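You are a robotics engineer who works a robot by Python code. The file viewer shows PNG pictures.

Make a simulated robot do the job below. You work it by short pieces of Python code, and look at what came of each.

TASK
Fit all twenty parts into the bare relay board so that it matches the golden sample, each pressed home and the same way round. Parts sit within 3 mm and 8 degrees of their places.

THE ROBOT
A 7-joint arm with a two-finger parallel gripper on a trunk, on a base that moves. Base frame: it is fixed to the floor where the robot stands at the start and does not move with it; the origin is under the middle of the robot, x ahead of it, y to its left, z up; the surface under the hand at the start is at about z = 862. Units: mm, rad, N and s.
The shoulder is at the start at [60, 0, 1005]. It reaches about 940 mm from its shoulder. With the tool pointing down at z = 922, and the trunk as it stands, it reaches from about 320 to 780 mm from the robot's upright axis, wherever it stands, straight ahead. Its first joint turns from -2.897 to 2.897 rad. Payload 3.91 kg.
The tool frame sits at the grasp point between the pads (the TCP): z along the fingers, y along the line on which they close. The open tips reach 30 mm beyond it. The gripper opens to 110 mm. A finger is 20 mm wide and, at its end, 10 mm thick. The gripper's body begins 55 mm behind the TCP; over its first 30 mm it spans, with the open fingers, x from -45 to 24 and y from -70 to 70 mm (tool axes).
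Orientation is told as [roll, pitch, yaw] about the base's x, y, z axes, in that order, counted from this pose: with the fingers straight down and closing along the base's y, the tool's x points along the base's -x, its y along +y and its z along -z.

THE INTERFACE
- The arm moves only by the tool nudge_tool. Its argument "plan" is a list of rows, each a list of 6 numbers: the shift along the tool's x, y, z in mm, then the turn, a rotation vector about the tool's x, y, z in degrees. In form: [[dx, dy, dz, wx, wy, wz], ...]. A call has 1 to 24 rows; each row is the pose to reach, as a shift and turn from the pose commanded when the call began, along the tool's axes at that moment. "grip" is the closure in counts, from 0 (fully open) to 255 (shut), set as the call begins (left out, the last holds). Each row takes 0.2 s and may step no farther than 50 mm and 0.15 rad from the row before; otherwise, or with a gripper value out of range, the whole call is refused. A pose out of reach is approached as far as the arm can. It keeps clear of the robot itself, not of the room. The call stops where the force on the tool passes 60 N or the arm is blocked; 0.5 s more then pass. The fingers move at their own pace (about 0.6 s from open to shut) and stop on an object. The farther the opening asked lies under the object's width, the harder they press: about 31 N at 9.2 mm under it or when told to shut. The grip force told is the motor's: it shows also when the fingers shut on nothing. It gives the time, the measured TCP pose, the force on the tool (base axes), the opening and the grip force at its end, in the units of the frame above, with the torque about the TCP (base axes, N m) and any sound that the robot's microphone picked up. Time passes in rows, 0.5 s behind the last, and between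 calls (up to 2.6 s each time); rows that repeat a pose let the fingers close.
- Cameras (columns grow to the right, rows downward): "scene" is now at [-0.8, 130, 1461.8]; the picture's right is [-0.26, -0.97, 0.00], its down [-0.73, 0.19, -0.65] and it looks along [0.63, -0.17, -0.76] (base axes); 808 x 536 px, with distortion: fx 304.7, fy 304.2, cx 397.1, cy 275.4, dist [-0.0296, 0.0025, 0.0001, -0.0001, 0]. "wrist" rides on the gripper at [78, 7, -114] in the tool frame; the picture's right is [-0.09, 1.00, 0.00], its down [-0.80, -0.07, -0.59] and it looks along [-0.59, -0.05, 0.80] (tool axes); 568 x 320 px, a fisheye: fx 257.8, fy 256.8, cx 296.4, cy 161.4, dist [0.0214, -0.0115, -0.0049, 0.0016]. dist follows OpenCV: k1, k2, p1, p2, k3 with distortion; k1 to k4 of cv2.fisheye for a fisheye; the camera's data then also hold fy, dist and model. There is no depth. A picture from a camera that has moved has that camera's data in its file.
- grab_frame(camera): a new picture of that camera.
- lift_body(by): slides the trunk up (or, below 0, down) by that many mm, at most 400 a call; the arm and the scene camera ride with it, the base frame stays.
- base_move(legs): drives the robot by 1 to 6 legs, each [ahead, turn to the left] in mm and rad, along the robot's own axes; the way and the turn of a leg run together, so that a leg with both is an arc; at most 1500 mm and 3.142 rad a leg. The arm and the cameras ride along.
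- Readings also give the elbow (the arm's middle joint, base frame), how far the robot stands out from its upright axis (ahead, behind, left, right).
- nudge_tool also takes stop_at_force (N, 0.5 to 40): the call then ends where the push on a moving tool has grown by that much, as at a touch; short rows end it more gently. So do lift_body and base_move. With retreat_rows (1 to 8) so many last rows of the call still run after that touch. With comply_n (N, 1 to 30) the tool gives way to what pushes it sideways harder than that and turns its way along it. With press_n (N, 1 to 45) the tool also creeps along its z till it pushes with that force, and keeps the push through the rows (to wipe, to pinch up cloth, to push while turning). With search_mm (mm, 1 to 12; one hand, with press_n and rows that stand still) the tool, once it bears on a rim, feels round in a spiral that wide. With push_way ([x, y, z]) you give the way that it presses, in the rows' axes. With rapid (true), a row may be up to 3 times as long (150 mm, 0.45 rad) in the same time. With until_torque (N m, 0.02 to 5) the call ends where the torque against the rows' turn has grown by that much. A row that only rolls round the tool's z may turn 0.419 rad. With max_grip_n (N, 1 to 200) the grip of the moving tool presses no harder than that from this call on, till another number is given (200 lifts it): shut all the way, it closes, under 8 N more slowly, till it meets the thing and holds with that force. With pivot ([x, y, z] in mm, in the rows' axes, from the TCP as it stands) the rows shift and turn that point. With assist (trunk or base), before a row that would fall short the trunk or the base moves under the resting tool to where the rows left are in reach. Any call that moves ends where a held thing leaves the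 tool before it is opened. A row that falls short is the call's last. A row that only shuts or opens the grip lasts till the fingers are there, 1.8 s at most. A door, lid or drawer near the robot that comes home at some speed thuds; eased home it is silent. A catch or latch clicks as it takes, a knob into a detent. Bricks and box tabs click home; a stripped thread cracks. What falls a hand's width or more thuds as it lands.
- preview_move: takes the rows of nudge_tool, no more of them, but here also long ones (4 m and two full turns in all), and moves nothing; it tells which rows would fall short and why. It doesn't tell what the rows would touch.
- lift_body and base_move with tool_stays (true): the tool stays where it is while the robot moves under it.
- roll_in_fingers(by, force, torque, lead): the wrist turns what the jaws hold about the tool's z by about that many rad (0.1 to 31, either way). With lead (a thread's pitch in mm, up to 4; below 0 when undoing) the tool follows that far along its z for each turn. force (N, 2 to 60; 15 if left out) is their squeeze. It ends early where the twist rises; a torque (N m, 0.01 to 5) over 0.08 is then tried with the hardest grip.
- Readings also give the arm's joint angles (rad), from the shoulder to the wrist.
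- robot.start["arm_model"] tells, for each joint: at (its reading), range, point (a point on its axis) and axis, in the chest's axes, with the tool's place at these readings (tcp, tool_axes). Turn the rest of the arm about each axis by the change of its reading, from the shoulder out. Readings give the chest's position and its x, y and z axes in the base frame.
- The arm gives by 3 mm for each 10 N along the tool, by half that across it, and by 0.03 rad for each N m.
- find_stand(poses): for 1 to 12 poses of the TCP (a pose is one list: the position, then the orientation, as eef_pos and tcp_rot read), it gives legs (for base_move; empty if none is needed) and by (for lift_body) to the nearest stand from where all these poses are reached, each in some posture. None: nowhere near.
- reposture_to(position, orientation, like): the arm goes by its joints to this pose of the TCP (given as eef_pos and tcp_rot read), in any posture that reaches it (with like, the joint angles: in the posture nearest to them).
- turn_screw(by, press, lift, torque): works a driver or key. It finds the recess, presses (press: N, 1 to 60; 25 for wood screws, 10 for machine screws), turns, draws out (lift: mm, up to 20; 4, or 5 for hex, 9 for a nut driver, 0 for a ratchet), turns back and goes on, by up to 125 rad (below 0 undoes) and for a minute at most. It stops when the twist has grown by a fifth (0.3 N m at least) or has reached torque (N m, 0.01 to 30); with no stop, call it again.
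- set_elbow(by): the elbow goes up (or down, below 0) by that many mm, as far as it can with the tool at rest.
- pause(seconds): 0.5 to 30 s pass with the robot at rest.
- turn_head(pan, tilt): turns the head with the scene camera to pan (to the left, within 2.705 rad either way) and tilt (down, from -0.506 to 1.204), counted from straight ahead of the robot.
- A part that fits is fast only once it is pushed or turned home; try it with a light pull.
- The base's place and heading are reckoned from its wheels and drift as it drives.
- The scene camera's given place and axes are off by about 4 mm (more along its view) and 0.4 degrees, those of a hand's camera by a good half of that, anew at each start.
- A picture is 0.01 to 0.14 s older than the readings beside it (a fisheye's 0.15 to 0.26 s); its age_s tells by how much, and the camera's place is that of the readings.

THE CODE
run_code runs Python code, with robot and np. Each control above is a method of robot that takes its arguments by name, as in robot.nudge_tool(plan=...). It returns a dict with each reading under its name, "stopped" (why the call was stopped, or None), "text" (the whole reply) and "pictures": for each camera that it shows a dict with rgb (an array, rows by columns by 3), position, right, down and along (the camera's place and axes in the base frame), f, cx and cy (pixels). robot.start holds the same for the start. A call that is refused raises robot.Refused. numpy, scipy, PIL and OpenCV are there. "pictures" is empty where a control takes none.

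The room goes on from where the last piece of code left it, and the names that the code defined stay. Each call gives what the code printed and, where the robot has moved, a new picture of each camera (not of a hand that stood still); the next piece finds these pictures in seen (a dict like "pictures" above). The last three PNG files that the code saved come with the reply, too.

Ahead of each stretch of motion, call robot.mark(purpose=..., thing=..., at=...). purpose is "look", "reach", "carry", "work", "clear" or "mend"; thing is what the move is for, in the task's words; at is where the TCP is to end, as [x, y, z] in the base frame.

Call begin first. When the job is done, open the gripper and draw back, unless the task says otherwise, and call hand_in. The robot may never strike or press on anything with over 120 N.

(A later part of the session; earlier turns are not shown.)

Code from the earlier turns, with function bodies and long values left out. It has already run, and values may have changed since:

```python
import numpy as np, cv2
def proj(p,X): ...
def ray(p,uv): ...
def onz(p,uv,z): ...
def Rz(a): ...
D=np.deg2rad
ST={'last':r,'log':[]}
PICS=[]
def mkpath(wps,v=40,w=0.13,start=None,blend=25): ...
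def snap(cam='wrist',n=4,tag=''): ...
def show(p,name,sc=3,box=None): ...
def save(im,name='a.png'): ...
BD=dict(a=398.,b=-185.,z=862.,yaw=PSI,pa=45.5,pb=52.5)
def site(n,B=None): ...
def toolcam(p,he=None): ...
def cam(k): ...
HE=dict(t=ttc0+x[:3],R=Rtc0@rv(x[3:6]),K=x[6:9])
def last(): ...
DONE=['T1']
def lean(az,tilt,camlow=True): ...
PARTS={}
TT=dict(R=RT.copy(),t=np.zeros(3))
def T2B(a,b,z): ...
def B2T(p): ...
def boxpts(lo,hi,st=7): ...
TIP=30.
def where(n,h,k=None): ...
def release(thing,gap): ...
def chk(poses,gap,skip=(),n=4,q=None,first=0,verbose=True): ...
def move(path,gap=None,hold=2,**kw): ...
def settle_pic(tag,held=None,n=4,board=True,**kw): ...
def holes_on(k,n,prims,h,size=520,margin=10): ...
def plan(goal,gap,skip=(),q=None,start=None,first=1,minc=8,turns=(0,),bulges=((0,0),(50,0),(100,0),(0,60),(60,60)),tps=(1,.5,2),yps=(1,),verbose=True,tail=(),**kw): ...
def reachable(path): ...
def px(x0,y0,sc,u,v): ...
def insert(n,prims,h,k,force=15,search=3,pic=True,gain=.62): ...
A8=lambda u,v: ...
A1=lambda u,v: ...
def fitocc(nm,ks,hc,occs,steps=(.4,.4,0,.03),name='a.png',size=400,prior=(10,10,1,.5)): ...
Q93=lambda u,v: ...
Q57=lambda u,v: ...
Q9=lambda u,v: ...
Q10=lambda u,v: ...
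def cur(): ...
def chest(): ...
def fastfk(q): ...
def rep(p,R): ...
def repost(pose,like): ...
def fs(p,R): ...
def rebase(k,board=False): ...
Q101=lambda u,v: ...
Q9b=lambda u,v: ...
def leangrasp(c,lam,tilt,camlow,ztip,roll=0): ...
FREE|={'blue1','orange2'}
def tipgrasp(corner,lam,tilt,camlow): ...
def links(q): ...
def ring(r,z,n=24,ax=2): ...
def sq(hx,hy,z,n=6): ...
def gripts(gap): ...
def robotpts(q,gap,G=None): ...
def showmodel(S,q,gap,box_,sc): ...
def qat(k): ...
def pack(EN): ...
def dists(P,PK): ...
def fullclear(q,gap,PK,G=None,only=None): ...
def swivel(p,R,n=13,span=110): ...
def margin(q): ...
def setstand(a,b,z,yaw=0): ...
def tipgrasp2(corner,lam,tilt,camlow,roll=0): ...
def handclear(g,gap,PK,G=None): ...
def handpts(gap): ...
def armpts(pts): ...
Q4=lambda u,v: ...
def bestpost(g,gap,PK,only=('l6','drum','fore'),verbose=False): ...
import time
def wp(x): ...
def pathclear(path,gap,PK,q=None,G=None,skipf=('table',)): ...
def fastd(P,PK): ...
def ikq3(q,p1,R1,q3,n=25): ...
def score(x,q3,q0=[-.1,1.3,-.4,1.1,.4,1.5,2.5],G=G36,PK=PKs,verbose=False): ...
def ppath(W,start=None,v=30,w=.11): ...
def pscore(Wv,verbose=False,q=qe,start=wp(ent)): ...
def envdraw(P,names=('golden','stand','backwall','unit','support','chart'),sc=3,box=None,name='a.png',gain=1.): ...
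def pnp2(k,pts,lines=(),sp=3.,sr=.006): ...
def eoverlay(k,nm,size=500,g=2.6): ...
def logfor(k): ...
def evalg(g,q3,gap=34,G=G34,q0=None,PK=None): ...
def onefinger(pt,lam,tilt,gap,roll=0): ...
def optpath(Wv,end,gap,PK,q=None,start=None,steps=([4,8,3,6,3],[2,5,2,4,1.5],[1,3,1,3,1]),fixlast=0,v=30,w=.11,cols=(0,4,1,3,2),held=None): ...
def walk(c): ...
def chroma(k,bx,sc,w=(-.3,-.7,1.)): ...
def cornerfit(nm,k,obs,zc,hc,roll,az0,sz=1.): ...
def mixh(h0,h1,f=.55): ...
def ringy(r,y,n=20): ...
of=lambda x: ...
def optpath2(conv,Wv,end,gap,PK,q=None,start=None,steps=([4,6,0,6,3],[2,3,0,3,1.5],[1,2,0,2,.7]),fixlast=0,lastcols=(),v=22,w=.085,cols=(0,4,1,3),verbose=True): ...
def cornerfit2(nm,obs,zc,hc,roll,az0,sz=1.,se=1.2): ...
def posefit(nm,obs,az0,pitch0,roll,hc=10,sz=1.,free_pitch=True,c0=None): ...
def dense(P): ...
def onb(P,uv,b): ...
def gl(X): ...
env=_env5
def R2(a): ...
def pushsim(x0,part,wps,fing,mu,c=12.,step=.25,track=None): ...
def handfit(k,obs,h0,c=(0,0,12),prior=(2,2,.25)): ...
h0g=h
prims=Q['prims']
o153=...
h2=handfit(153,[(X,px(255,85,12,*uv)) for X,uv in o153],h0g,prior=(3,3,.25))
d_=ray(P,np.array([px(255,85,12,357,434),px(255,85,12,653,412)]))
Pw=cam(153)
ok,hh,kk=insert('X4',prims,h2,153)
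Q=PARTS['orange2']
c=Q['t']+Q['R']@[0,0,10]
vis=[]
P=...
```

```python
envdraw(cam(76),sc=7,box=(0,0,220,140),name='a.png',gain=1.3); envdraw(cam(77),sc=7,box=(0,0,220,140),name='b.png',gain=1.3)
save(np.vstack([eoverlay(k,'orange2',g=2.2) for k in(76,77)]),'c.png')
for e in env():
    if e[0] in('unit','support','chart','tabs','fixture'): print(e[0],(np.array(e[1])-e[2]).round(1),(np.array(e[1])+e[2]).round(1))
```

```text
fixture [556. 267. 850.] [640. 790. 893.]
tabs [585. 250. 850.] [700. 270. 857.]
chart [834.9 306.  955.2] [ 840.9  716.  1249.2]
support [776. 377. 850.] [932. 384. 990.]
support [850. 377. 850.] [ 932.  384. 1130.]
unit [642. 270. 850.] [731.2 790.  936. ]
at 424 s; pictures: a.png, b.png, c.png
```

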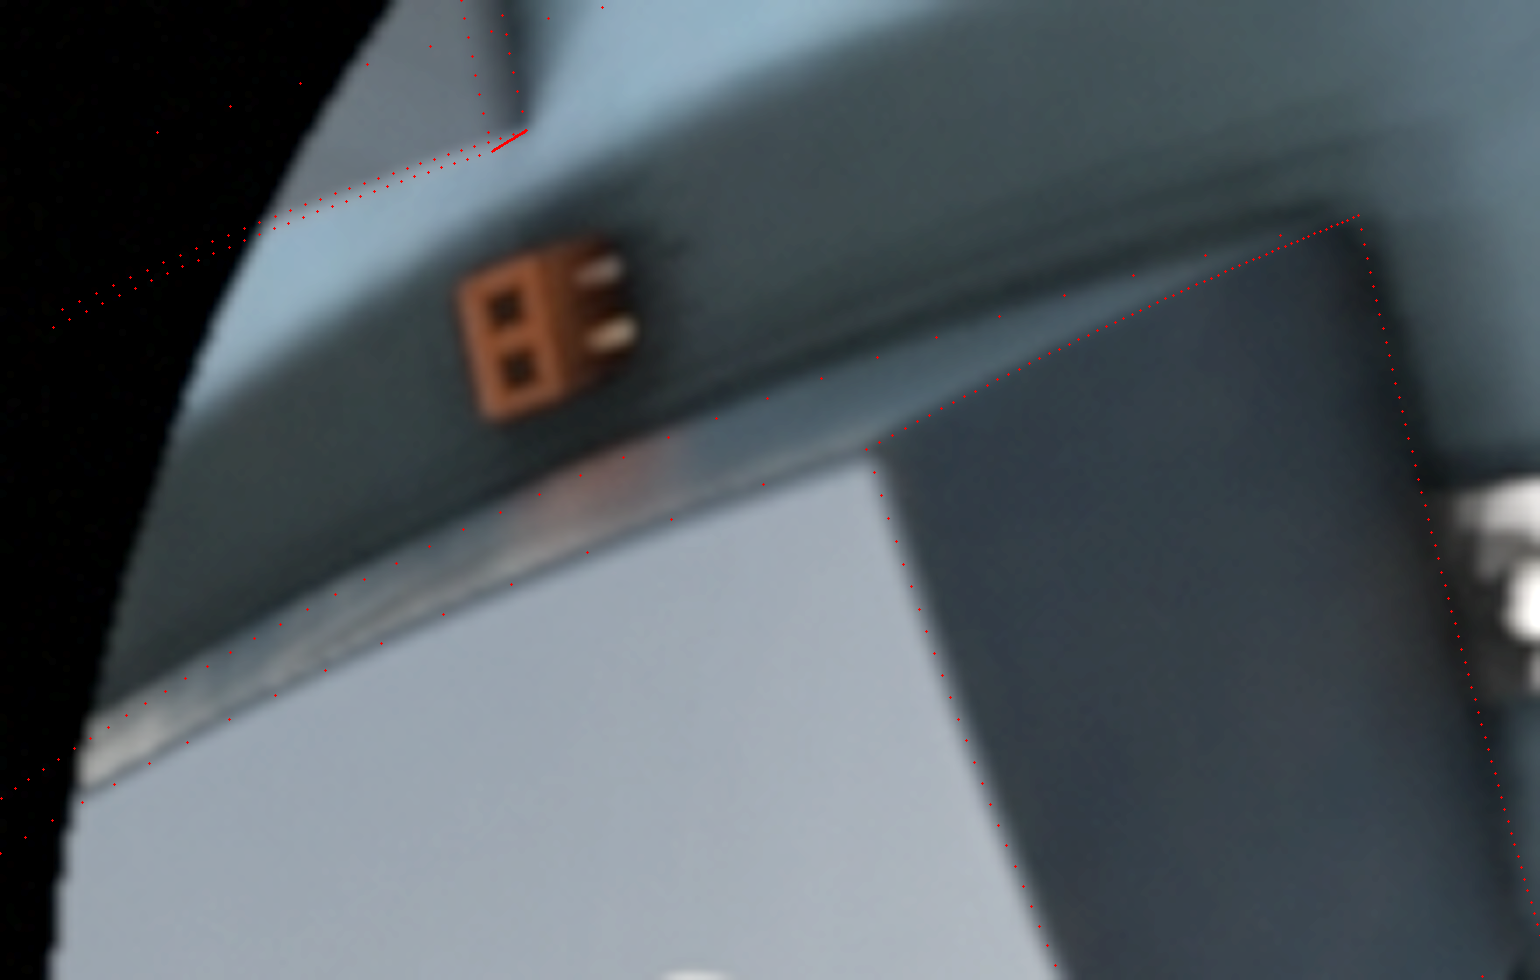

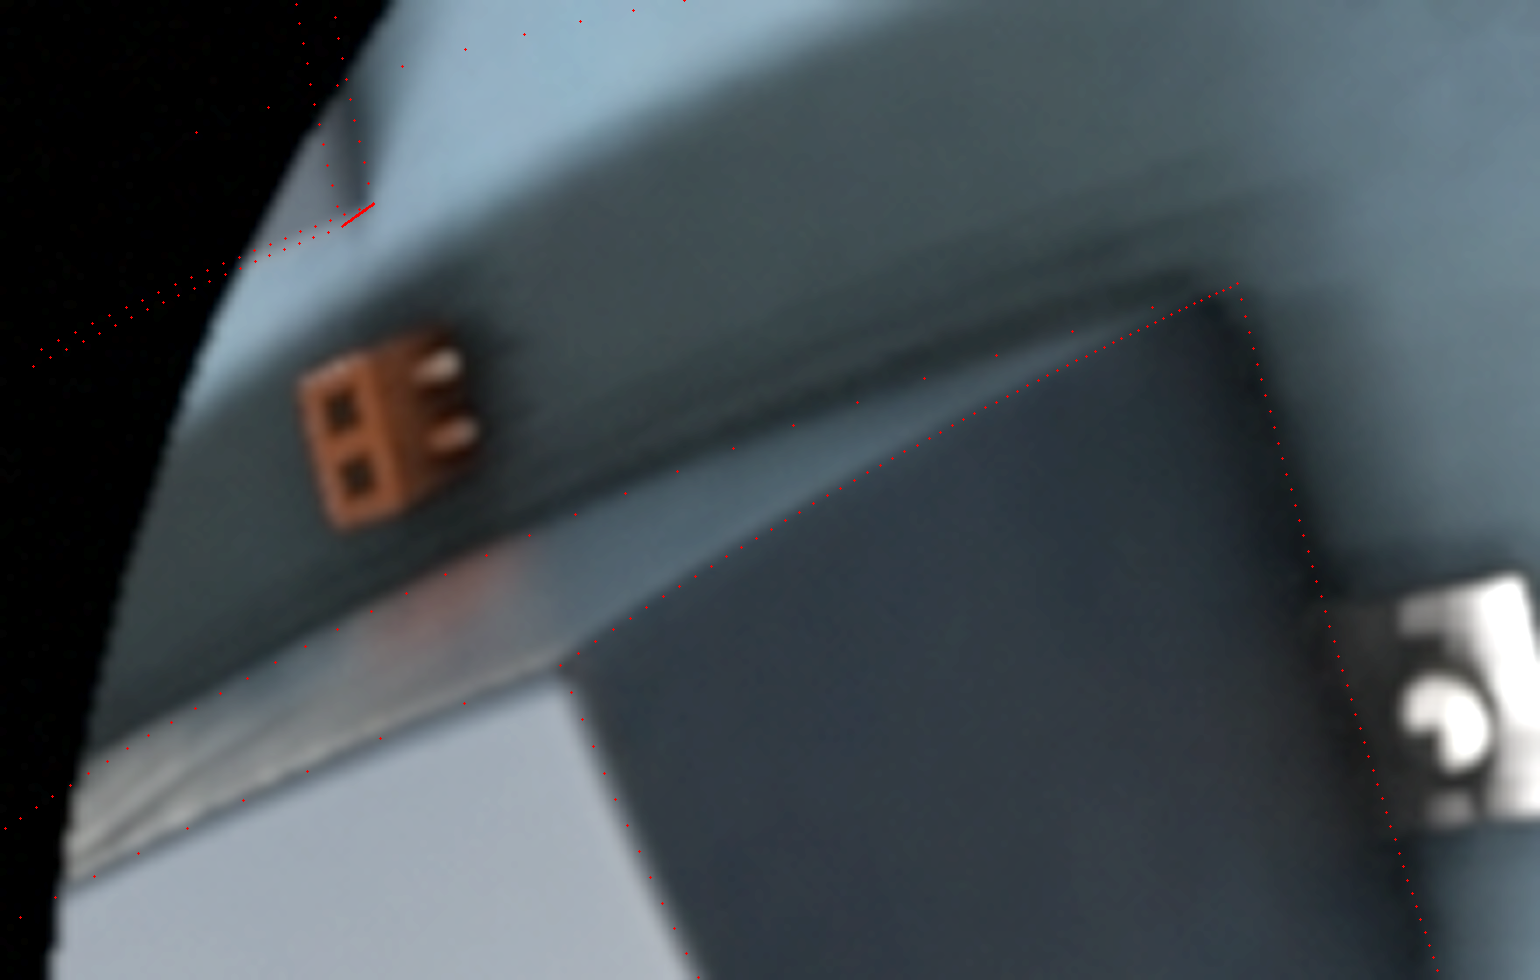

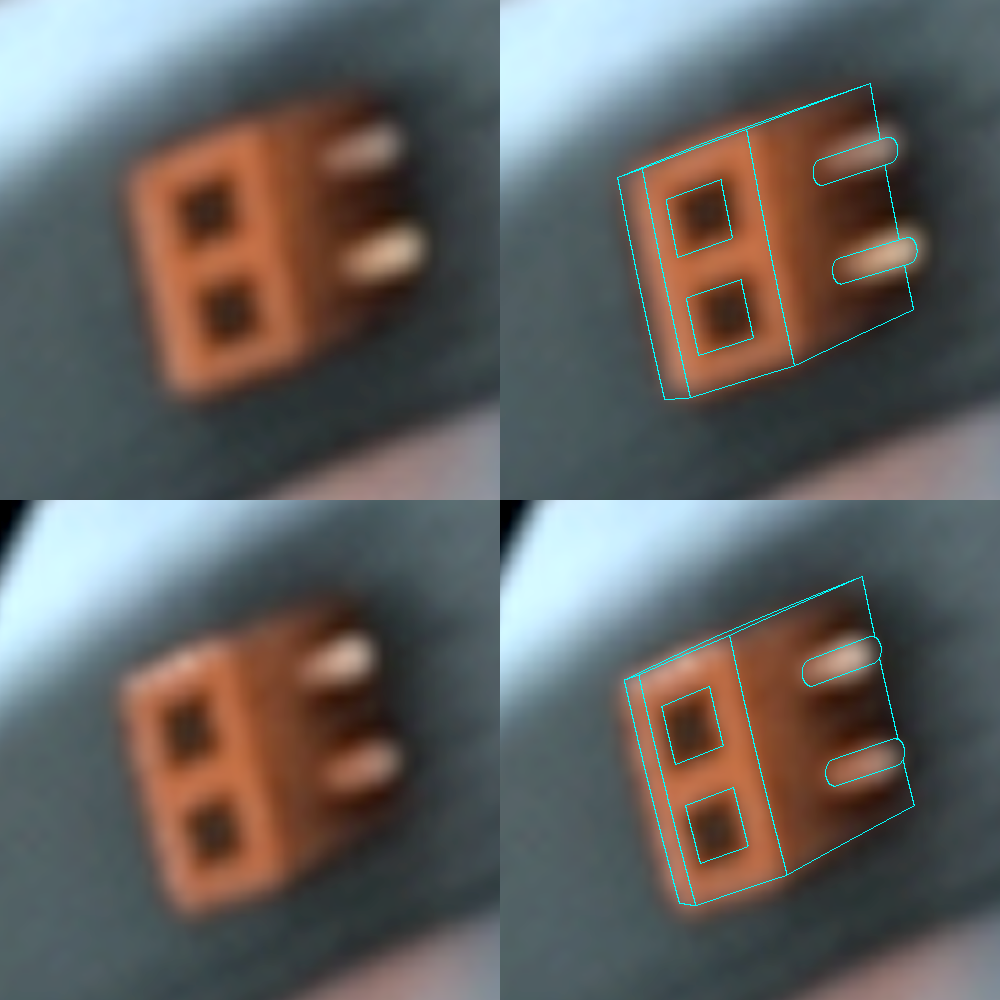

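```python
PKc=pack([e for e in env() if e[0] in('unit','support','chart','backwall','table','tabs','fixture','golden')])
def gripts2(gap):
    g=gap/2+.3; P={}
    P['finger']=np.vstack([np.vstack([boxpts([-10,g,6],[10,g+9.5,TIP],4),boxpts([-10,g,-55],[10,g+18,7],5)])*[1,s,1] for s in(1,-1)])
    P['body']=np.vstack([boxpts([-24,-56,-108],[24,56,-55],6),boxpts([-45,-20,-88],[-24,20,-55],6)])
    P['cam']=np.vstack([boxpts([66,-9,-140],[100,23,-104],7),boxpts([30,-5,-138],[70,18,-118],8)])
    P['wrist']=np.vstack([ring(38,z) for z in(-108,-122,-136,-160,-185)]+[ring(45,-205)]); return P
G0=gripts2(0)
def hookpose(a,b,z,lam,tilt,spin,gap=0):
    R=lean(D(lam),D(tilt),False)@Rz(D(spin)); w=gap/2+9.8
    C=np.array([[x,y,TIP] for x in(-10,10) for y in(-w,w)])@R.T; lo=C[:,2].min(); wt=np.exp(-(C[:,2]-lo)/1.); m=(C*wt[:,None]).sum(0)/wt.sum()
    return T2B(a,b,z)-[m[0],m[1],lo],R
def hclear(g,G,PK=PKc):
    o=[]
    for n,P in G.items():
        d=fastd(P@g[1].T+g[0],PK); o+=[(round(float(x),1),n,e) for x,e in zip(d,PK[0]) if not(n=='finger' and e=='table')]
    return sorted(o)
t0=time.time(); res=[]
for spin in range(-180,180,15):
    best=(-99,)
    for tilt in (48,53,58):
        for lam in (-50,-57,-64,-71,-78,-85):
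            for a in (748,753):
                c=hclear(hookpose(a,393,858.3,lam,tilt,spin),G0)
                if c[0][0]>best[0]:
                    c2=hclear(hookpose(a,393,865,lam,tilt,spin),G0); m=min(c[0][0],c2[0][0])
                    if m>best[0]: best=(m,tilt,lam,a,min(c,c2)[:3])
    print(spin,best)
print(time.time()-t0)
```

```text
-180 (-2.4, 58, -57, 748, [(-2.4, 'finger', 'support'), (-1.2, 'body', 'support'), (-0.7, 'body', 'unit')])
-165 (-1.1, 58, -57, 753, [(-1.1, 'finger', 'support'), (1.9, 'body', 'unit'), (3.5, 'finger', 'unit')])
-150 (-2.3, 58, -57, 753, [(-2.3, 'finger', 'support'), (-2.1, 'body', 'chart'), (1.4, 'body', 'unit')])
-135 (-2.8, 48, -64, 748, [(-2.8, 'body', 'chart'), (-2.7, 'wrist', 'chart'), (-2.4, 'body', 'support')])
-120 (-2.7, 58, -71, 753, [(-2.7, 'body', 'chart'), (-2.1, 'finger', 'support'), (1.8, 'body', 'unit')])
-105 (-2.2, 58, -71, 748, [(-2.2, 'body', 'chart'), (0.9, 'finger', 'support'), (1.4, 'cam', 'unit')])
-90 (-2.6, 58, -57, 753, [(-2.6, 'body', 'chart'), (0.6, 'finger', 'support'), (2.1, 'body', 'support')])
-75 (-2.1, 58, -50, 753, [(-2.1, 'body', 'support'), (-1.0, 'body', 'chart'), (0.9, 'finger', 'support')])
-60 (0.4, 58, -64, 753, [(0.4, 'finger', 'support'), (2.6, 'body', 'chart'), (3.9, 'finger', 'unit')])
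-45 (-0.9, 58, -64, 748, [(-0.9, 'finger', 'support'), (-0.6, 'body', 'unit'), (0.8, 'finger', 'unit')])
-30 (-3.2, 58, -57, 748, [(-3.2, 'body', 'support'), (-3.1, 'finger', 'support'), (-3.0, 'cam', 'chart')])
-15 (-3.3, 58, -64, 753, [(-3.3, 'finger', 'support'), (-2.9, 'cam', 'chart'), (0.3, 'body', 'unit')])
0 (-3.0, 58, -57, 748, [(-3.0, 'cam', 'chart'), (-2.4, 'finger', 'support'), (-1.2, 'body', 'support')])
15 (-2.7, 58, -57, 753, [(-2.7, 'cam', 'chart'), (-1.1, 'finger', 'support'), (2.3, 'body', 'unit')])
30 (-2.3, 58, -57, 753, [(-2.3, 'finger', 'support'), (-2.1, 'body', 'chart'), (1.4, 'body', 'unit')])
45 (-2.8, 48, -64, 748, [(-2.8, 'body', 'chart'), (-2.7, 'wrist', 'chart'), (-1.8, 'cam', 'support')])
60 (-2.7, 58, -71, 753, [(-2.7, 'body', 'chart'), (-2.1, 'finger', 'support'), (1.1, 'body', 'unit')])
75 (-2.4, 53, -64, 748, [(-2.4, 'body', 'chart'), (-1.6, 'finger', 'support'), (-0.4, 'wrist', 'chart')])
90 (-2.6, 58, -57, 753, [(-2.6, 'body', 'chart'), (0.6, 'finger', 'support'), (2.1, 'body', 'support')])
105 (-2.1, 58, -50, 753, [(-2.1, 'body', 'support'), (-1.0, 'body', 'chart'), (0.9, 'finger', 'support')])
120 (0.4, 58, -64, 753, [(0.4, 'finger', 'support'), (1.7, 'body', 'unit'), (2.6, 'body', 'chart')])
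135 (-1.1, 58, -64, 748, [(-1.1, 'body', 'chart'), (-0.9, 'finger', 'support'), (-0.6, 'body', 'unit')])
150 (-3.2, 58, -57, 748, [(-3.2, 'body', 'support'), (-3.1, 'finger', 'support'), (3.0, 'body', 'chart')])
165 (-3.3, 58, -64, 753, [(-3.3, 'finger', 'support'), (0.3, 'body', 'unit'), (1.2, 'body', 'support')])
5.656379699707031
at 424 s; pictures: none, as the robot has not moved
```

```python
hp=lambda x: tipgrasp2(x[:3],x[3],x[4],False)
G22=gripts2(22.5); G22a=dict(G22); G22a['wrist']=np.vstack([ring(38,z) for z in(-108,-122,-136)])
for tilt in (62,64,65.5):
    for lam in (-57,-60,-62):
        print(tilt,lam,hclear(hp([754.5,367.5,852,lam,tilt]),G22a)[:6])
WA=[[756,215,900,-58,58],[762,290,862,-60,64],[760,352,856,-60,64]]
pA=plan(hp(WA[0]),30,up=(0,0,38),down=tuple(TT['R']@[-10,-30,20]),ztip=985,first=2,bulges=((0,0),(-60,60),(-90,90)),yps=(1,.6,1.6),tps=(1,2)); qA=chk.q
pB=mkpath([hp(x) for x in WA[1:]],v=22,w=.08,start=hp(WA[0]))
PKa=pack(env(('X4',)))
for (p,R),c in zip(pA+pB,pathclear(pA+pB,22.5,PKa,G=G22a)): print(B2T(p+R@[0,0,TIP]).round(),'tilt %.0f'%np.rad2deg(np.arccos(-R[2,2])),c[0],'%.2f'%c[1],c[2].round(2))
```

```text
62 -57 [(-1.2, 'cam', 'chart'), (0.5, 'finger', 'unit'), (2.2, 'finger', 'support'), (8.5, 'body', 'unit'), (11.0, 'body', 'table'), (28.6, 'body', 'support')]
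62 -60 [(-2.2, 'cam', 'chart'), (0.4, 'finger', 'unit'), (2.3, 'finger', 'support'), (4.3, 'body', 'unit'), (11.0, 'body', 'table'), (32.7, 'body', 'support')]
62 -62 [(-0.7, 'cam', 'chart'), (0.3, 'finger', 'unit'), (1.6, 'body', 'unit'), (2.4, 'finger', 'support'), (11.0, 'body', 'table'), (35.4, 'body', 'support')]
64 -57 [(0.9, 'finger', 'unit'), (2.2, 'finger', 'support'), (2.7, 'cam', 'chart'), (7.8, 'body', 'table'), (9.8, 'body', 'unit'), (30.6, 'body', 'support')]
64 -60 [(0.7, 'finger', 'unit'), (2.3, 'cam', 'chart'), (2.4, 'finger', 'support'), (5.5, 'body', 'unit'), (7.8, 'body', 'table'), (34.8, 'body', 'support')]
64 -62 [(0.6, 'finger', 'unit'), (2.4, 'finger', 'support'), (2.7, 'body', 'unit'), (2.8, 'cam', 'chart'), (7.8, 'body', 'table'), (37.3, 'wrist', 'table')]
65.5 -57 [(1.1, 'finger', 'unit'), (2.2, 'finger', 'support'), (5.4, 'body', 'table'), (6.8, 'cam', 'chart'), (10.8, 'body', 'unit'), (32.0, 'body', 'support')]
65.5 -60 [(0.9, 'finger', 'unit'), (2.3, 'finger', 'support'), (5.4, 'body', 'table'), (6.4, 'body', 'unit'), (6.4, 'cam', 'chart'), (33.7, 'wrist', 'table')]
65.5 -62 [(0.8, 'finger', 'unit'), (2.4, 'finger', 'support'), (3.5, 'body', 'unit'), (5.4, 'body', 'table'), (6.8, 'cam', 'chart'), (33.7, 'wrist', 'table')]
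plan: turn 0 bulge (0, 0) tp 2 yp 1.6 score 5.3
clear 17 rows [(16.3, 'wrist', 'backwall', 16), (17.4, 'body', 'gL1', 9), (18.4, 'wrist', 'golden', 11), (19.4, 'body', 'gT1', 10)] arm [(20.2, 'arm', 'backwall', 16)] 
   q end [0.153 1.15  0.354 1.411 0.581 1.218 0.723] min margin 0.25 (j4) elbow [ 618. -120. 1286.] max dq 0.10
[ 342. -238.  909.] tilt 49 (24.2, 'finger', 'K3') 0.26 [ 0.73  0.77 -0.06  2.3  -0.68  0.88 -0.11]
[ 360. -219.  936.] tilt 49 (38.0, 'finger', 'K3') 0.25 [ 0.71  0.69 -0.02  2.32 -0.6   0.96 -0.12]
[ 385. -192.  956.] tilt 49 (38.4, 'finger', 'platform') 0.25 [ 0.66  0.64  0.04  2.31 -0.51  1.04 -0.1 ]
[ 411. -164.  974.] tilt 50 (29.4, 'finger', 'platform') 0.28 [ 0.62  0.6   0.09  2.29 -0.41  1.12 -0.08]
[ 439. -135.  983.] tilt 50 (53.1, 'finger', 'platform') 0.32 [ 0.57  0.6   0.14  2.24 -0.31  1.18 -0.03]
[ 468. -104.  985.] tilt 50 (79.1, 'finger', 'C1') 0.38 [ 0.52  0.62  0.18  2.19 -0.22  1.23  0.03]
[497. -73. 985.] tilt 51 (60.9, 'body', 'gL1') 0.44 [ 0.48  0.65  0.21  2.12 -0.13  1.27  0.09]
[527. -41. 985.] tilt 51 (40.9, 'body', 'gL1') 0.52 [ 0.44  0.69  0.24  2.05 -0.04  1.31  0.16]
[556. -10. 985.] tilt 52 (25.8, 'body', 'gL1') 0.59 [0.4  0.73 0.26 1.97 0.04 1.34 0.24]
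[586.  22. 985.] tilt 52 (17.4, 'body', 'gL1') 0.64 [0.36 0.77 0.28 1.89 0.13 1.37 0.31]
[616.  54. 985.] tilt 53 (19.4, 'body', 'gT1') 0.62 [0.33 0.81 0.29 1.81 0.21 1.38 0.39]
[646.  86. 983.] tilt 54 (17.3, 'l6', 'golden') 0.62 [0.3  0.85 0.31 1.73 0.3  1.39 0.48]
[675. 117. 974.] tilt 55 (26.9, 'wrist', 'golden') 0.64 [0.27 0.91 0.32 1.65 0.38 1.37 0.55]
[702. 146. 957.] tilt 56 (34.4, 'drum', 'golden') 0.68 [0.24 0.98 0.33 1.58 0.45 1.33 0.61]
[729. 175. 938.] tilt 57 (34.8, 'drum', 'golden') 0.73 [0.21 1.05 0.34 1.51 0.52 1.28 0.67]
[749. 206. 917.] tilt 58 (30.5, 'drum', 'backwall') 0.77 [0.17 1.12 0.35 1.44 0.57 1.23 0.71]
[753. 219. 908.] tilt 58 (27.5, 'drum', 'backwall') 0.79 [0.15 1.15 0.35 1.41 0.58 1.22 0.72]
[754. 231. 903.] tilt 59 (26.4, 'drum', 'backwall') 0.79 [0.14 1.17 0.36 1.39 0.59 1.21 0.73]
[756. 249. 893.] tilt 60 (24.5, 'drum', 'backwall') 0.80 [0.12 1.21 0.38 1.36 0.61 1.21 0.73]
[757. 268. 884.] tilt 62 (10.6, 'finger', 'unit') 0.80 [0.1  1.26 0.39 1.32 0.63 1.2  0.74]
[759. 286. 875.] tilt 63 (7.5, 'finger', 'unit') 0.76 [0.08 1.3  0.4  1.28 0.65 1.2  0.75]
[759. 306. 870.] tilt 64 (7.8, 'finger', 'unit') 0.74 [0.05 1.32 0.41 1.25 0.66 1.19 0.76]
[759. 327. 868.] tilt 64 (7.1, 'finger', 'unit') 0.72 [0.02 1.34 0.42 1.23 0.67 1.17 0.78]
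[758. 348. 866.] tilt 64 (6.5, 'finger', 'unit') 0.71 [-0.02  1.35  0.43  1.2   0.68  1.15  0.8 ]
[758. 356. 865.] tilt 64 (6.2, 'finger', 'unit') 0.70 [-0.03  1.36  0.43  1.19  0.68  1.15  0.81]
at 424 s; pictures: none, as the robot has not moved
```

```python
print(PARTS.keys(),FREE,DONE)
print(PARTS['orange2'])
for e in env(): print(e[0],np.round(e[1],1),np.round(e[2],1))
```

```text
dict_keys(['green1', 'purple2', 'hs1', 'toroid1', 'black1', 'orange1', 'purple1', 'black2', 'purple3', 'green2', 'red1', 'toroid2', 'hs2', 'orange2', 'blue1', 'blue2', 'green3']) {'blue1', 'green1', 'purple3', 'purple2', 'green2', 'orange2'} ['T1', 'B1', 'K3', 'X5', 'C4', 'C1', 'C2', 'K2', 'L2', 'U2', 'U1', 'L1', 'K1', 'X4']
{'prims': [('poly', array([0. , 0. , 9.8]), array([6.9, 8.8, 9.8]), 1, (<function m_X.<locals>.dec at 0x7f0c030cb7e0>, [(array([-0.882,  0.   ,  0.471]), np.float64(11.78235294117647))])), ('cyl', array([ 0.  , -3.75, -3.65]), (0.95, 3.65, 2), -9, None), ('cyl', array([ 0.  ,  3.75, -3.65]), (0.95, 3.65, 2), -9, None)], 't': array([793.859, 262.124, 857.   ]), 'R': array([[ 0.   , -0.969,  0.248],
       [ 0.   ,  0.248,  0.969],
       [-1.   ,  0.   ,  0.   ]])}
table [604.5 202.5 825. ] [327.5 602.5  25. ]
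board [ 402.5 -186.   858.3] [ 98.5 136.    8.3]
foam [437.5  81.2 856.2] [145.5 117.8   6.2]
rightwall [   0.  -452.5 1250. ] [1000.    47.5 1250. ]
leads [417.5 517.5 854.5] [127.5 272.5   4.5]
gT1 [710.4 -61.6 998. ] [13. 16. 12.]
T1 [470.8 -81.9 878.6] [13. 16. 12.]
gC1 [ 708.  -113.6 1000.9] [11.  11.  15.8]
C1 [ 470.5 -133.9  882.3] [11.  11.  15.8]
gU1 [ 708.5 -165.6 1000.3] [ 9.  12.5 15. ]
U1 [ 470.2 -185.9  881.6] [ 9.  12.5 15. ]
gC2 [ 708.  -217.6 1000.9] [11.  11.  15.8]
C2 [ 469.9 -237.9  882.3] [11.  11.  15.8]
gU2 [ 708.5 -269.6 1000.3] [ 9.  12.5 15. ]
U2 [ 469.7 -289.9  881.6] [ 9.  12.5 15. ]
gL1 [673.5 -61.6 972. ] [ 6.  13.5 15.8]
L1 [425.8 -81.7 882.4] [ 6.  13.5 15.8]
gC3 [ 676.  -113.6  969.1] [ 8.  8. 12.]
gB1 [ 678.7 -165.6  965.8] [11.  11.   7.8]
B1 [ 425.2 -185.7  874.3] [11.  11.   7.8]
gC4 [ 676.  -217.6  969.1] [ 8.  8. 12.]
C4 [ 424.9 -237.7  878.6] [ 8.  8. 12.]
gL2 [ 673.5 -269.6  972. ] [ 6.  13.5 15.8]
L2 [ 424.7 -289.7  882.4] [ 6.  13.5 15.8]
gK1 [641.3 -61.6 940.3] [ 6.5 14.5 12.2]
K1 [380.8 -81.4 878.8] [ 6.5 14.5 12.2]
gK2 [ 641.3 -113.6  940.3] [ 6.5 14.5 12.2]
K2 [ 380.5 -133.4  878.8] [ 6.5 14.5 12.2]
gC5 [ 641.5 -165.6  940.1] [ 8.  8. 12.]
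gK3 [ 641.3 -217.6  940.3] [ 6.5 14.5 12.2]
K3 [ 380.  -237.5  878.8] [ 6.5 14.5 12.2]
gK4 [ 641.3 -269.6  940.3] [ 6.5 14.5 12.2]
gX1 [608.3 -61.6 909.7] [ 7.  12.5 10. ]
gX2 [ 608.3 -113.6  909.7] [ 7.   8.5 10. ]
gX3 [ 608.3 -165.6  909.7] [ 7.  12.5 10. ]
gX4 [ 608.3 -217.6  909.7] [ 7.  12.5 10. ]
X4 [ 335.  -237.2  876.6] [ 7.  12.5 10. ]
gX5 [ 608.3 -269.6  909.7] [ 7.   8.5 10. ]
X5 [ 334.7 -289.2  876.6] [ 7.   8.5 10. ]
fixture [598.  528.5 871.5] [ 42.  261.5  21.5]
tabs [642.5 260.  853.5] [57.5 10.   3.5]
blue1 [436.1 168.  868.6] [ 6.3 14.4 15.9]
green1 [380.5 170.3 869.2] [ 6.9 12.5 13.4]
purple3 [437.2 113.1 869.9] [ 8.   8.4 15.7]
purple2 [383.1 113.  869.9] [ 8.   8.4 15.7]
green2 [489.5 168.7 869.2] [ 6.9 12.5 13.4]
orange2 [750.9 374.9 857. ] [ 6.9  8.8 13.4]
golden [ 687.  -165.6  952.9] [119.  136.    7.5]
backwall [ 965.5  150.  1250. ] [  34.5  750.  1250. ]
stand [611.  -57.5 862.5] [29.   4.  12.5]
stand [670.  -57.5 887.5] [30.   4.  37.5]
stand [715.  -57.5 912.5] [15.   4.  62.5]
stand [750.  -57.5 925. ] [20.  4. 75.]
stand [ 611.  -284.   862.5] [29.   6.  12.5]
stand [ 670.  -284.   887.5] [30.   6.  37.5]
stand [ 715.  -284.   912.5] [15.   6.  62.5]
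stand [ 748.5 -284.   925. ] [18.5  6.  75. ]
gtab [675.  -43.  853.5] [15.  13.   3.5]
chart [ 837.9  511.  1102.2] [  3. 205. 147.]
support [854.  380.5 920. ] [78.   3.5 70. ]
support [891.  380.5 990. ] [ 41.    3.5 140. ]
unit [686.6 530.  893. ] [ 44.6 260.   43. ]
platform [195.   42.4 960.6] [185.5 171.5  39. ]
at 424 s; pictures: none, as the robot has not moved
```

```python
P=snap('scene',n=6,tag='before orange2'); k=last()
u=proj(cam(k),T2B(751,375,857)[None])[0]; print(u)
b=(int(u[0]-70),int(u[1]-50),int(u[0]+70),int(u[1]+50))
im=envdraw(cam(k),box=b,sc=7,name='a.png',gain=1.3)
show(P,'b.png',sc=2)
print(len(pA),len(pB),WA)
print(ST['last']['text'])
```

```text
pic 156 scene before orange2
[76731.958 39773.897]
Traceback (most recent call last):
  File "code281", line 4, in <module>
    im=envdraw(cam(k),box=b,sc=7,name='a.png',gain=1.3)
  File "code205", line 6, in envdraw
    im=cv2.resize(P['rgb'][b[1]:b[3],b[0]:b[2]],None,fx=sc,fy=sc,interpolation=cv2.INTER_CUBIC); im=np.clip((im/255.)**.8*255*gain,0,255).astype(np.uint8)
cv2.error: OpenCV(4.12.0) /io/opencv/modules/imgproc/src/resize.cpp:4208: error: (-215:Assertion failed) !ssize.empty() in function 'resize'
at 424 s; pictures: none, as the robot has not moved
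```

```python
P=PICS[156]; show(P,'b.png',sc=2)
print(P['position'],P['along'],B2T(P['position']))
for k in range(len(PICS)):
    if PICS[k]['cam']=='scene':
        try:
            C=cam(k); print(k,PICS[k]['tag'],B2T(C['position']).round(),proj(C,T2B(751,375,857)[None])[0].round())
        except Exception as e: print(k,e)
print(len(pA),len(pB),WA)
print(ST['last']['text'])
```

```text
[ 223.   112.4 1617.1] [ 0.587 -0.206 -0.783] [ 205.418  142.008 1617.1  ]
1 start [ 331.  -68. 1250.] [482. 215.]
3  [ 484. -164. 1159.] [669.  46.]
4  [ 485. -164. 1159.] [669.  47.]
5  [ 485. -164. 1159.] [669.  47.]
8  [ 570.  105. 1102.] [544. 145.]
16  [ 547.  -91. 1022.] [-135750.  -64263.]
63 leads [ 527. -142.  954.] [nan nan]
102  [389. 304. 954.] [nan nan]
110 arm shape [443. 314. 919.] [nan nan]
119 shelf [ 496.  193. 1026.] [1084. -612.]
120  [ 496.  193. 1026.] [1084. -612.]
122 raised [ 496.  194. 1180.] [ 553. -134.]
125 closer [ 575.  194. 1180.] [ 471. -128.]
127 entry [ 835.  138. 1004.] [nan nan]
156 before orange2 [ 401. -233. 1035.] [76732. 39774.]
17 8 [[756, 215, 900, -58, 58], [762, 290, 862, -60, 64], [760, 352, 856, -60, 64]]
clock: 424.1
eef_pos: [326.5, -285.4, 903.9]
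tcp_rot: [0.009, 0.858, -0.142]
force: [0.3, -0.5, 0.7]
mean force: [0.14, -0.96, 7.26]
wrist_torque: [-0.05, -0.01, 0.03]
finger_gap: 23.5
grasp_force: 31.3
joint angles: [0.717, 0.848, -0.07, 2.285, -0.707, 0.833, -0.068]
elbow: [470.2, -263.7, 1385.6]
joints allow a turn about the tool's z of: [4.887, -3.316]
the tool went since the first touch: [2.3, -0.3, -7.0]
trunk travel left (down, up): [-608.0, 2.0]
robot x, y, heading: [208.0, -25.5, -0.136]
stands out: [383.0, 257.0, 258.0, 305.0]
chest position: [206.9, -21.9, 1162.6]
chest axes: [[0.9908, -0.1351, -0.0001], [0.1351, 0.9908, 0.0], [0.0001, 0.0, 1.0]]
head pan, tilt: [-0.202, 0.901]
heard: snap
stopped in row 5: it sank and bears again, or is held from two sides; the commanded pose is now the measured one
at 424 s; pictures: b.png
```

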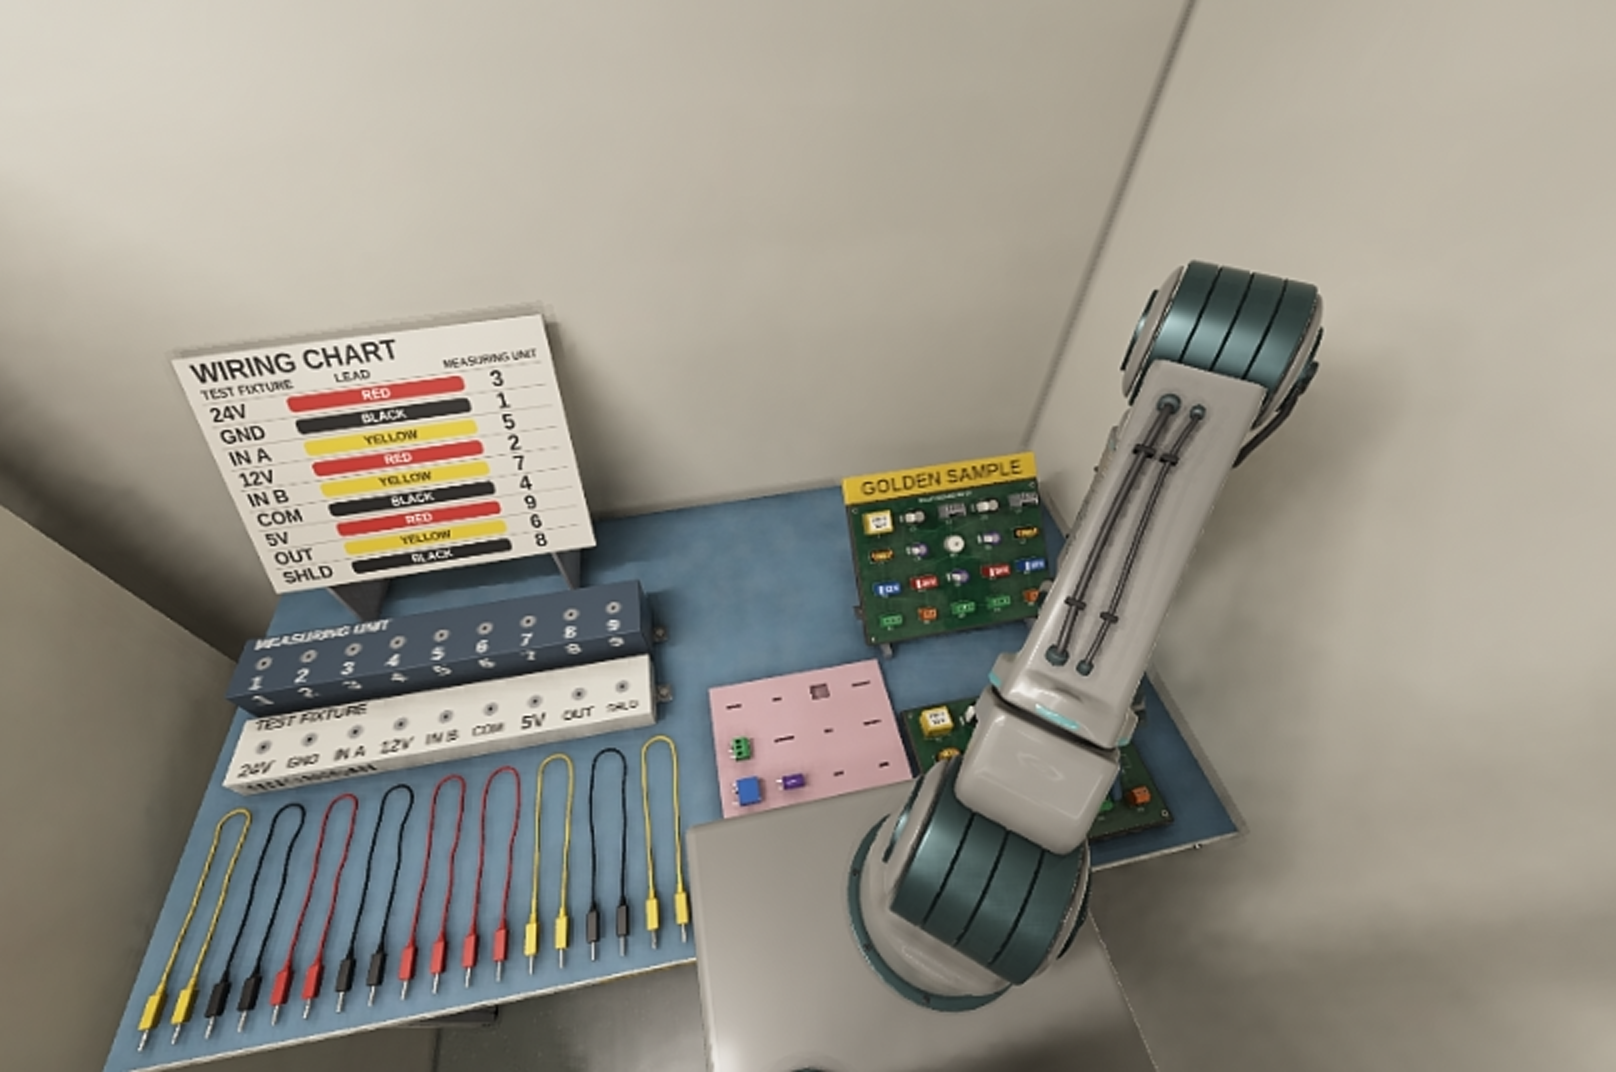

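```python
X=T2B(751,375,857)
for k in range(len(PICS)):
    if PICS[k]['cam']=='wrist':
        C=cam(k); u=proj(C,X[None])[0]; d=np.linalg.norm(C['position']-X)
        if 0<u[0]<568 and 0<u[1]<320 and d<520: print(k,PICS[k]['tag'],B2T(C['position']).round(),u.round(),round(d))
```

```text
7 far [ 570.  105. 1101.] [499. 148.] 406
45 black1 pre [ 438.  328. 1034.] [411. 249.] 363
46 black1 open [437. 324. 999.] [416. 275.] 348
47 closed [437. 325. 998.] [415. 275.] 347
48 black1 laid [ 460.    7. 1010.] [146. 292.] 493
54 red1 pre [ 323.  372. 1023.] [423. 307.] 459
55 red1 at [323. 361. 995.] [426. 319.] 450
56 red1 closed [322. 361. 995.] [426. 317.] 451
70 hs2 pre [371. 280. 917.] [ 24. 136.] 396
71 hs2 open [375. 279. 894.] [ 24. 154.] 390
72 hs2 closed [375. 279. 894.] [ 24. 155.] 390
76 hs1 pre [ 742.  198. 1028.] [78. 46.] 247
77 hs1 open [ 743.  195. 1001.] [56. 59.] 230
78 hs1 closed [ 743.  195. 1000.] [56. 59.] 230
79 hs1 laid [ 459.   90. 1012.] [120. 264.] 436
80 hs1 tilted [458.  10. 901.] [135. 153.] 470
81 hs1 closed [458.  10. 901.] [134. 153.] 470
111 purple3 pre [ 666.  170. 1028.] [551.   2.] 280
at 424 s; pictures: none, as the robot has not moved
```

```python
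ims=[]
for k in (76,77):
    ims.append(envdraw(cam(k),box=(0,0,170,130),sc=5,name=None,gain=1.5))
save(np.hstack(ims),'a.png')
save(np.hstack([eoverlay(k,'orange2',size=400,g=2.2) for k in (76,77)]),'b.png')
```

```text
at 424 s; pictures: a.png, b.png
```

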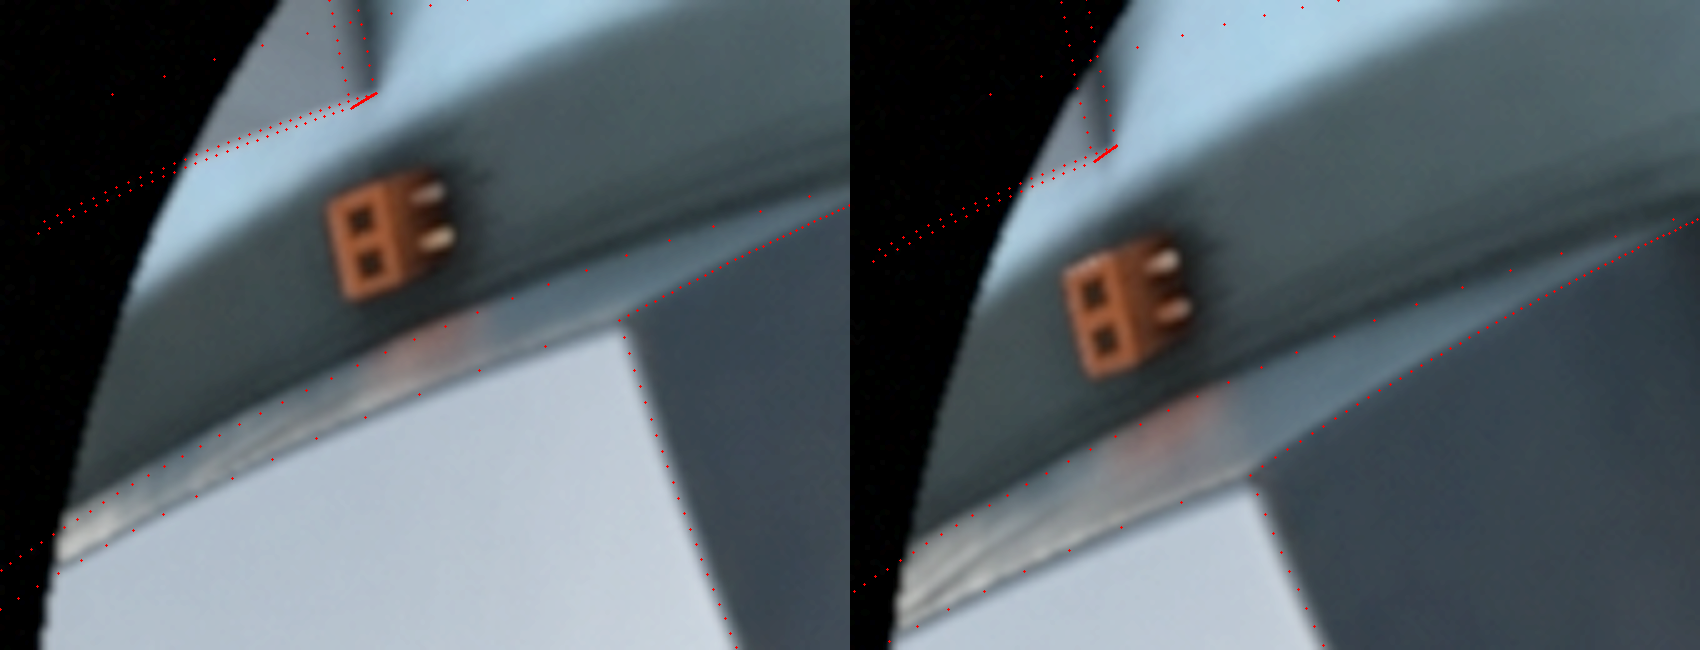

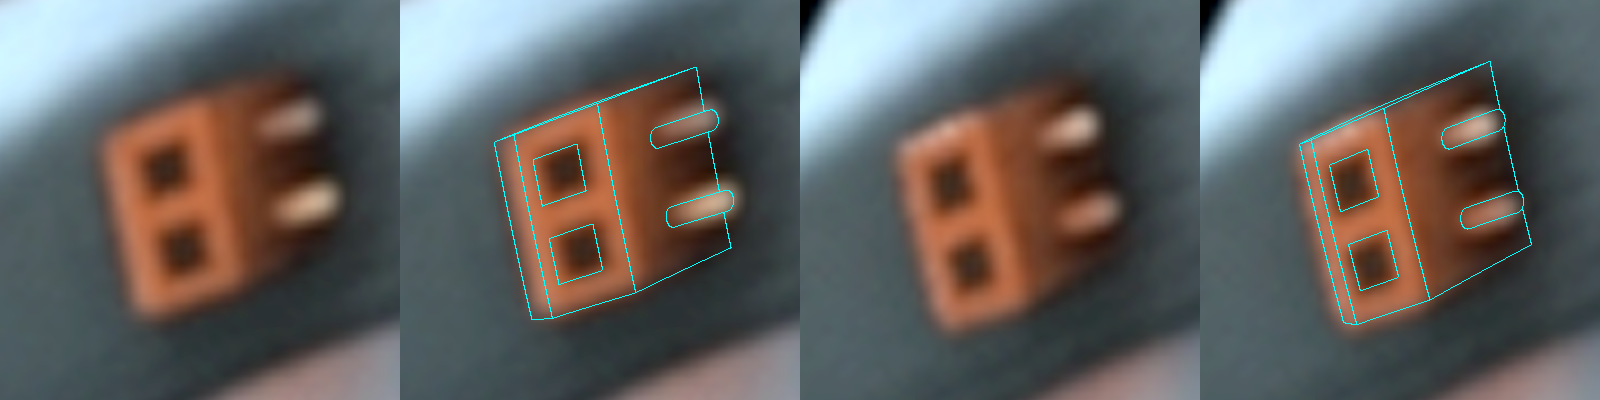

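```python
print(cur()[0],pA[0][0],pA[-1][0],B2T(pA[-1][0]))
PKo=pack([e for e in env() ])
G22=gripts2(22.5)
WA=[[756,215,900,-58,58],[764,290,864,-60,64.5],[762,351,855.5,-60,65.5]]
pB=mkpath([hp(w) for w in WA[1:]],v=24,start=hp(WA[0]))
for i,(g) in enumerate(pB): print(i,hclear(g,G22,PKo)[:4])
full=pA+pB
c=chk(pA,30,first=1)
o=pathclear(full,22.5,PKo,G=G22)
for i,x in enumerate(o): print(i,x[0],round(x[1],2),x[2].round(2))
print(reachable(full))
```

```text
[ 328.533 -286.224  903.9  ] [ 328.524 -286.526  928.927] [786.611  90.571 924.378] [766.674 197.918 924.378]
0 [(30.4, 'wrist', 'backwall'), (40.7, 'finger', 'unit'), (57.3, 'body', 'table'), (60.0, 'body', 'backwall')]
1 [(22.2, 'finger', 'unit'), (27.6, 'wrist', 'backwall'), (43.8, 'body', 'table'), (50.4, 'finger', 'tabs')]
2 [(8.1, 'finger', 'unit'), (25.0, 'wrist', 'backwall'), (30.3, 'body', 'table'), (46.6, 'finger', 'tabs')]
3 [(10.1, 'finger', 'unit'), (18.4, 'body', 'table'), (23.0, 'wrist', 'backwall'), (47.5, 'wrist', 'table')]
4 [(9.4, 'finger', 'unit'), (14.4, 'body', 'table'), (23.5, 'wrist', 'backwall'), (34.3, 'finger', 'orange2')]
5 [(8.7, 'finger', 'unit'), (10.5, 'body', 'table'), (15.1, 'finger', 'orange2'), (17.8, 'finger', 'support')]
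6 [(8.3, 'finger', 'support'), (8.4, 'finger', 'unit'), (8.9, 'body', 'table'), (11.5, 'finger', 'orange2')]
clear 17 rows [(16.3, 'wrist', 'backwall', 16), (17.4, 'body', 'gL1', 9), (18.4, 'wrist', 'golden', 11), (19.4, 'body', 'gT1', 10)] arm [(20.2, 'arm', 'backwall', 16)] 
   q end [0.153 1.15  0.354 1.411 0.581 1.218 0.723] min margin 0.25 (j4) elbow [ 618. -120. 1286.] max dq 0.10
0 (16.4, 'finger', 'X4') 0.26 [ 0.73  0.77 -0.06  2.3  -0.68  0.88 -0.11]
1 (38.0, 'finger', 'K3') 0.25 [ 0.71  0.69 -0.02  2.32 -0.6   0.96 -0.12]
2 (38.4, 'finger', 'platform') 0.25 [ 0.66  0.64  0.04  2.31 -0.51  1.04 -0.1 ]
3 (29.4, 'finger', 'platform') 0.28 [ 0.62  0.6   0.09  2.29 -0.41  1.12 -0.08]
4 (53.1, 'finger', 'platform') 0.32 [ 0.57  0.6   0.14  2.24 -0.31  1.18 -0.03]
5 (79.1, 'finger', 'C1') 0.38 [ 0.52  0.62  0.18  2.19 -0.22  1.23  0.03]
6 (60.9, 'body', 'gL1') 0.44 [ 0.48  0.65  0.21  2.12 -0.13  1.27  0.09]
7 (40.9, 'body', 'gL1') 0.52 [ 0.44  0.69  0.24  2.05 -0.04  1.31  0.16]
8 (25.8, 'body', 'gL1') 0.59 [0.4  0.73 0.26 1.97 0.04 1.34 0.24]
9 (17.4, 'body', 'gL1') 0.64 [0.36 0.77 0.28 1.89 0.13 1.37 0.31]
10 (19.4, 'body', 'gT1') 0.62 [0.33 0.81 0.29 1.81 0.21 1.38 0.39]
11 (17.3, 'l6', 'golden') 0.62 [0.3  0.85 0.31 1.73 0.3  1.39 0.48]
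12 (26.9, 'wrist', 'golden') 0.64 [0.27 0.91 0.32 1.65 0.38 1.37 0.55]
13 (34.4, 'drum', 'golden') 0.68 [0.24 0.98 0.33 1.58 0.45 1.33 0.61]
14 (34.8, 'drum', 'golden') 0.73 [0.21 1.05 0.34 1.51 0.52 1.28 0.67]
15 (30.5, 'drum', 'backwall') 0.77 [0.17 1.12 0.35 1.44 0.57 1.23 0.71]
16 (27.5, 'drum', 'backwall') 0.79 [0.15 1.15 0.35 1.41 0.58 1.22 0.72]
17 (25.7, 'drum', 'backwall') 0.79 [0.14 1.18 0.36 1.39 0.6  1.21 0.73]
18 (22.2, 'finger', 'unit') 0.8 [0.12 1.23 0.38 1.35 0.62 1.21 0.74]
19 (8.1, 'finger', 'unit') 0.78 [0.09 1.28 0.4  1.3  0.64 1.21 0.75]
20 (10.2, 'finger', 'unit') 0.74 [0.07 1.32 0.41 1.25 0.66 1.21 0.76]
21 (9.4, 'finger', 'unit') 0.71 [0.03 1.35 0.43 1.22 0.67 1.19 0.78]
22 (8.7, 'finger', 'unit') 0.69 [-0.01  1.37  0.44  1.18  0.68  1.18  0.8 ]
23 (8.3, 'finger', 'support') 0.68 [-0.02  1.38  0.44  1.17  0.69  1.18  0.81]
True
at 424 s; pictures: scene, wrist
```

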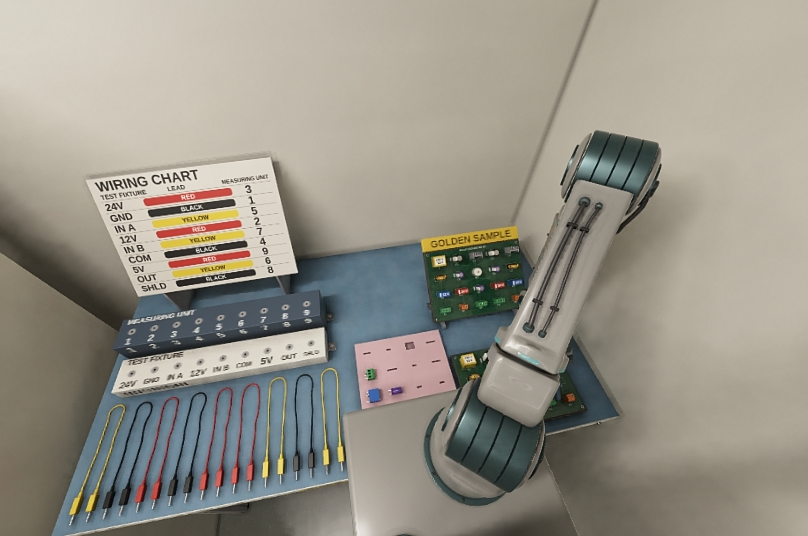

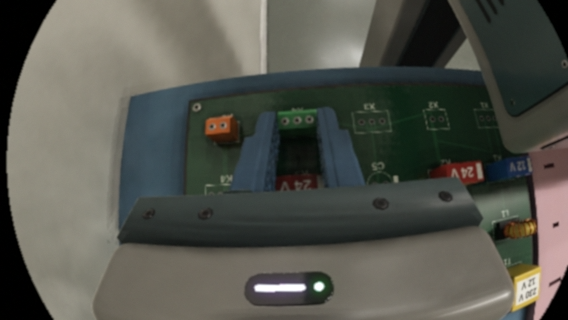

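```python
release('green terminal block X4',30)
robot.mark(purpose='reach',thing='orange terminal block behind the measuring unit',at=list(hp([754.5,367.5,852,-60,65.5])[0]))
path=pA+pB[:1]
r=move(path)
k=settle_pic('orange2 mouth',board=False,n=6)
envdraw(cam(k),sc=3,name='a.png',gain=1.2)
save(eoverlay(k,'orange2',size=400,g=1.8),'b.png')
```

```text
released: gap 30.6 F [0.0, 0.1, -0.3] []
t 428.8 pos [788.3, 101.4, 916.9] rot [-0.005, 1.03, -1.16] F [-0.16, -0.02, 0.4] T [0.01, 0.0, -0.06] gap 30.6 gf 0.0 stop None
   q [0.133, 1.178, 0.349, 1.384, 0.602, 1.225, 0.721] elbow [622.7, -114.6, 1275.3]
   >> joints allow a turn about the tool's z of: [2.443, -4.712]
pic 157 wrist orange2 mouth
pnp 157 8 [-0.868  1.075  1.317] [ 1.163  1.68  -0.449] rms 0.13 | slots 8
at 429 s; pictures: scene, wrist, a.png, b.png
```

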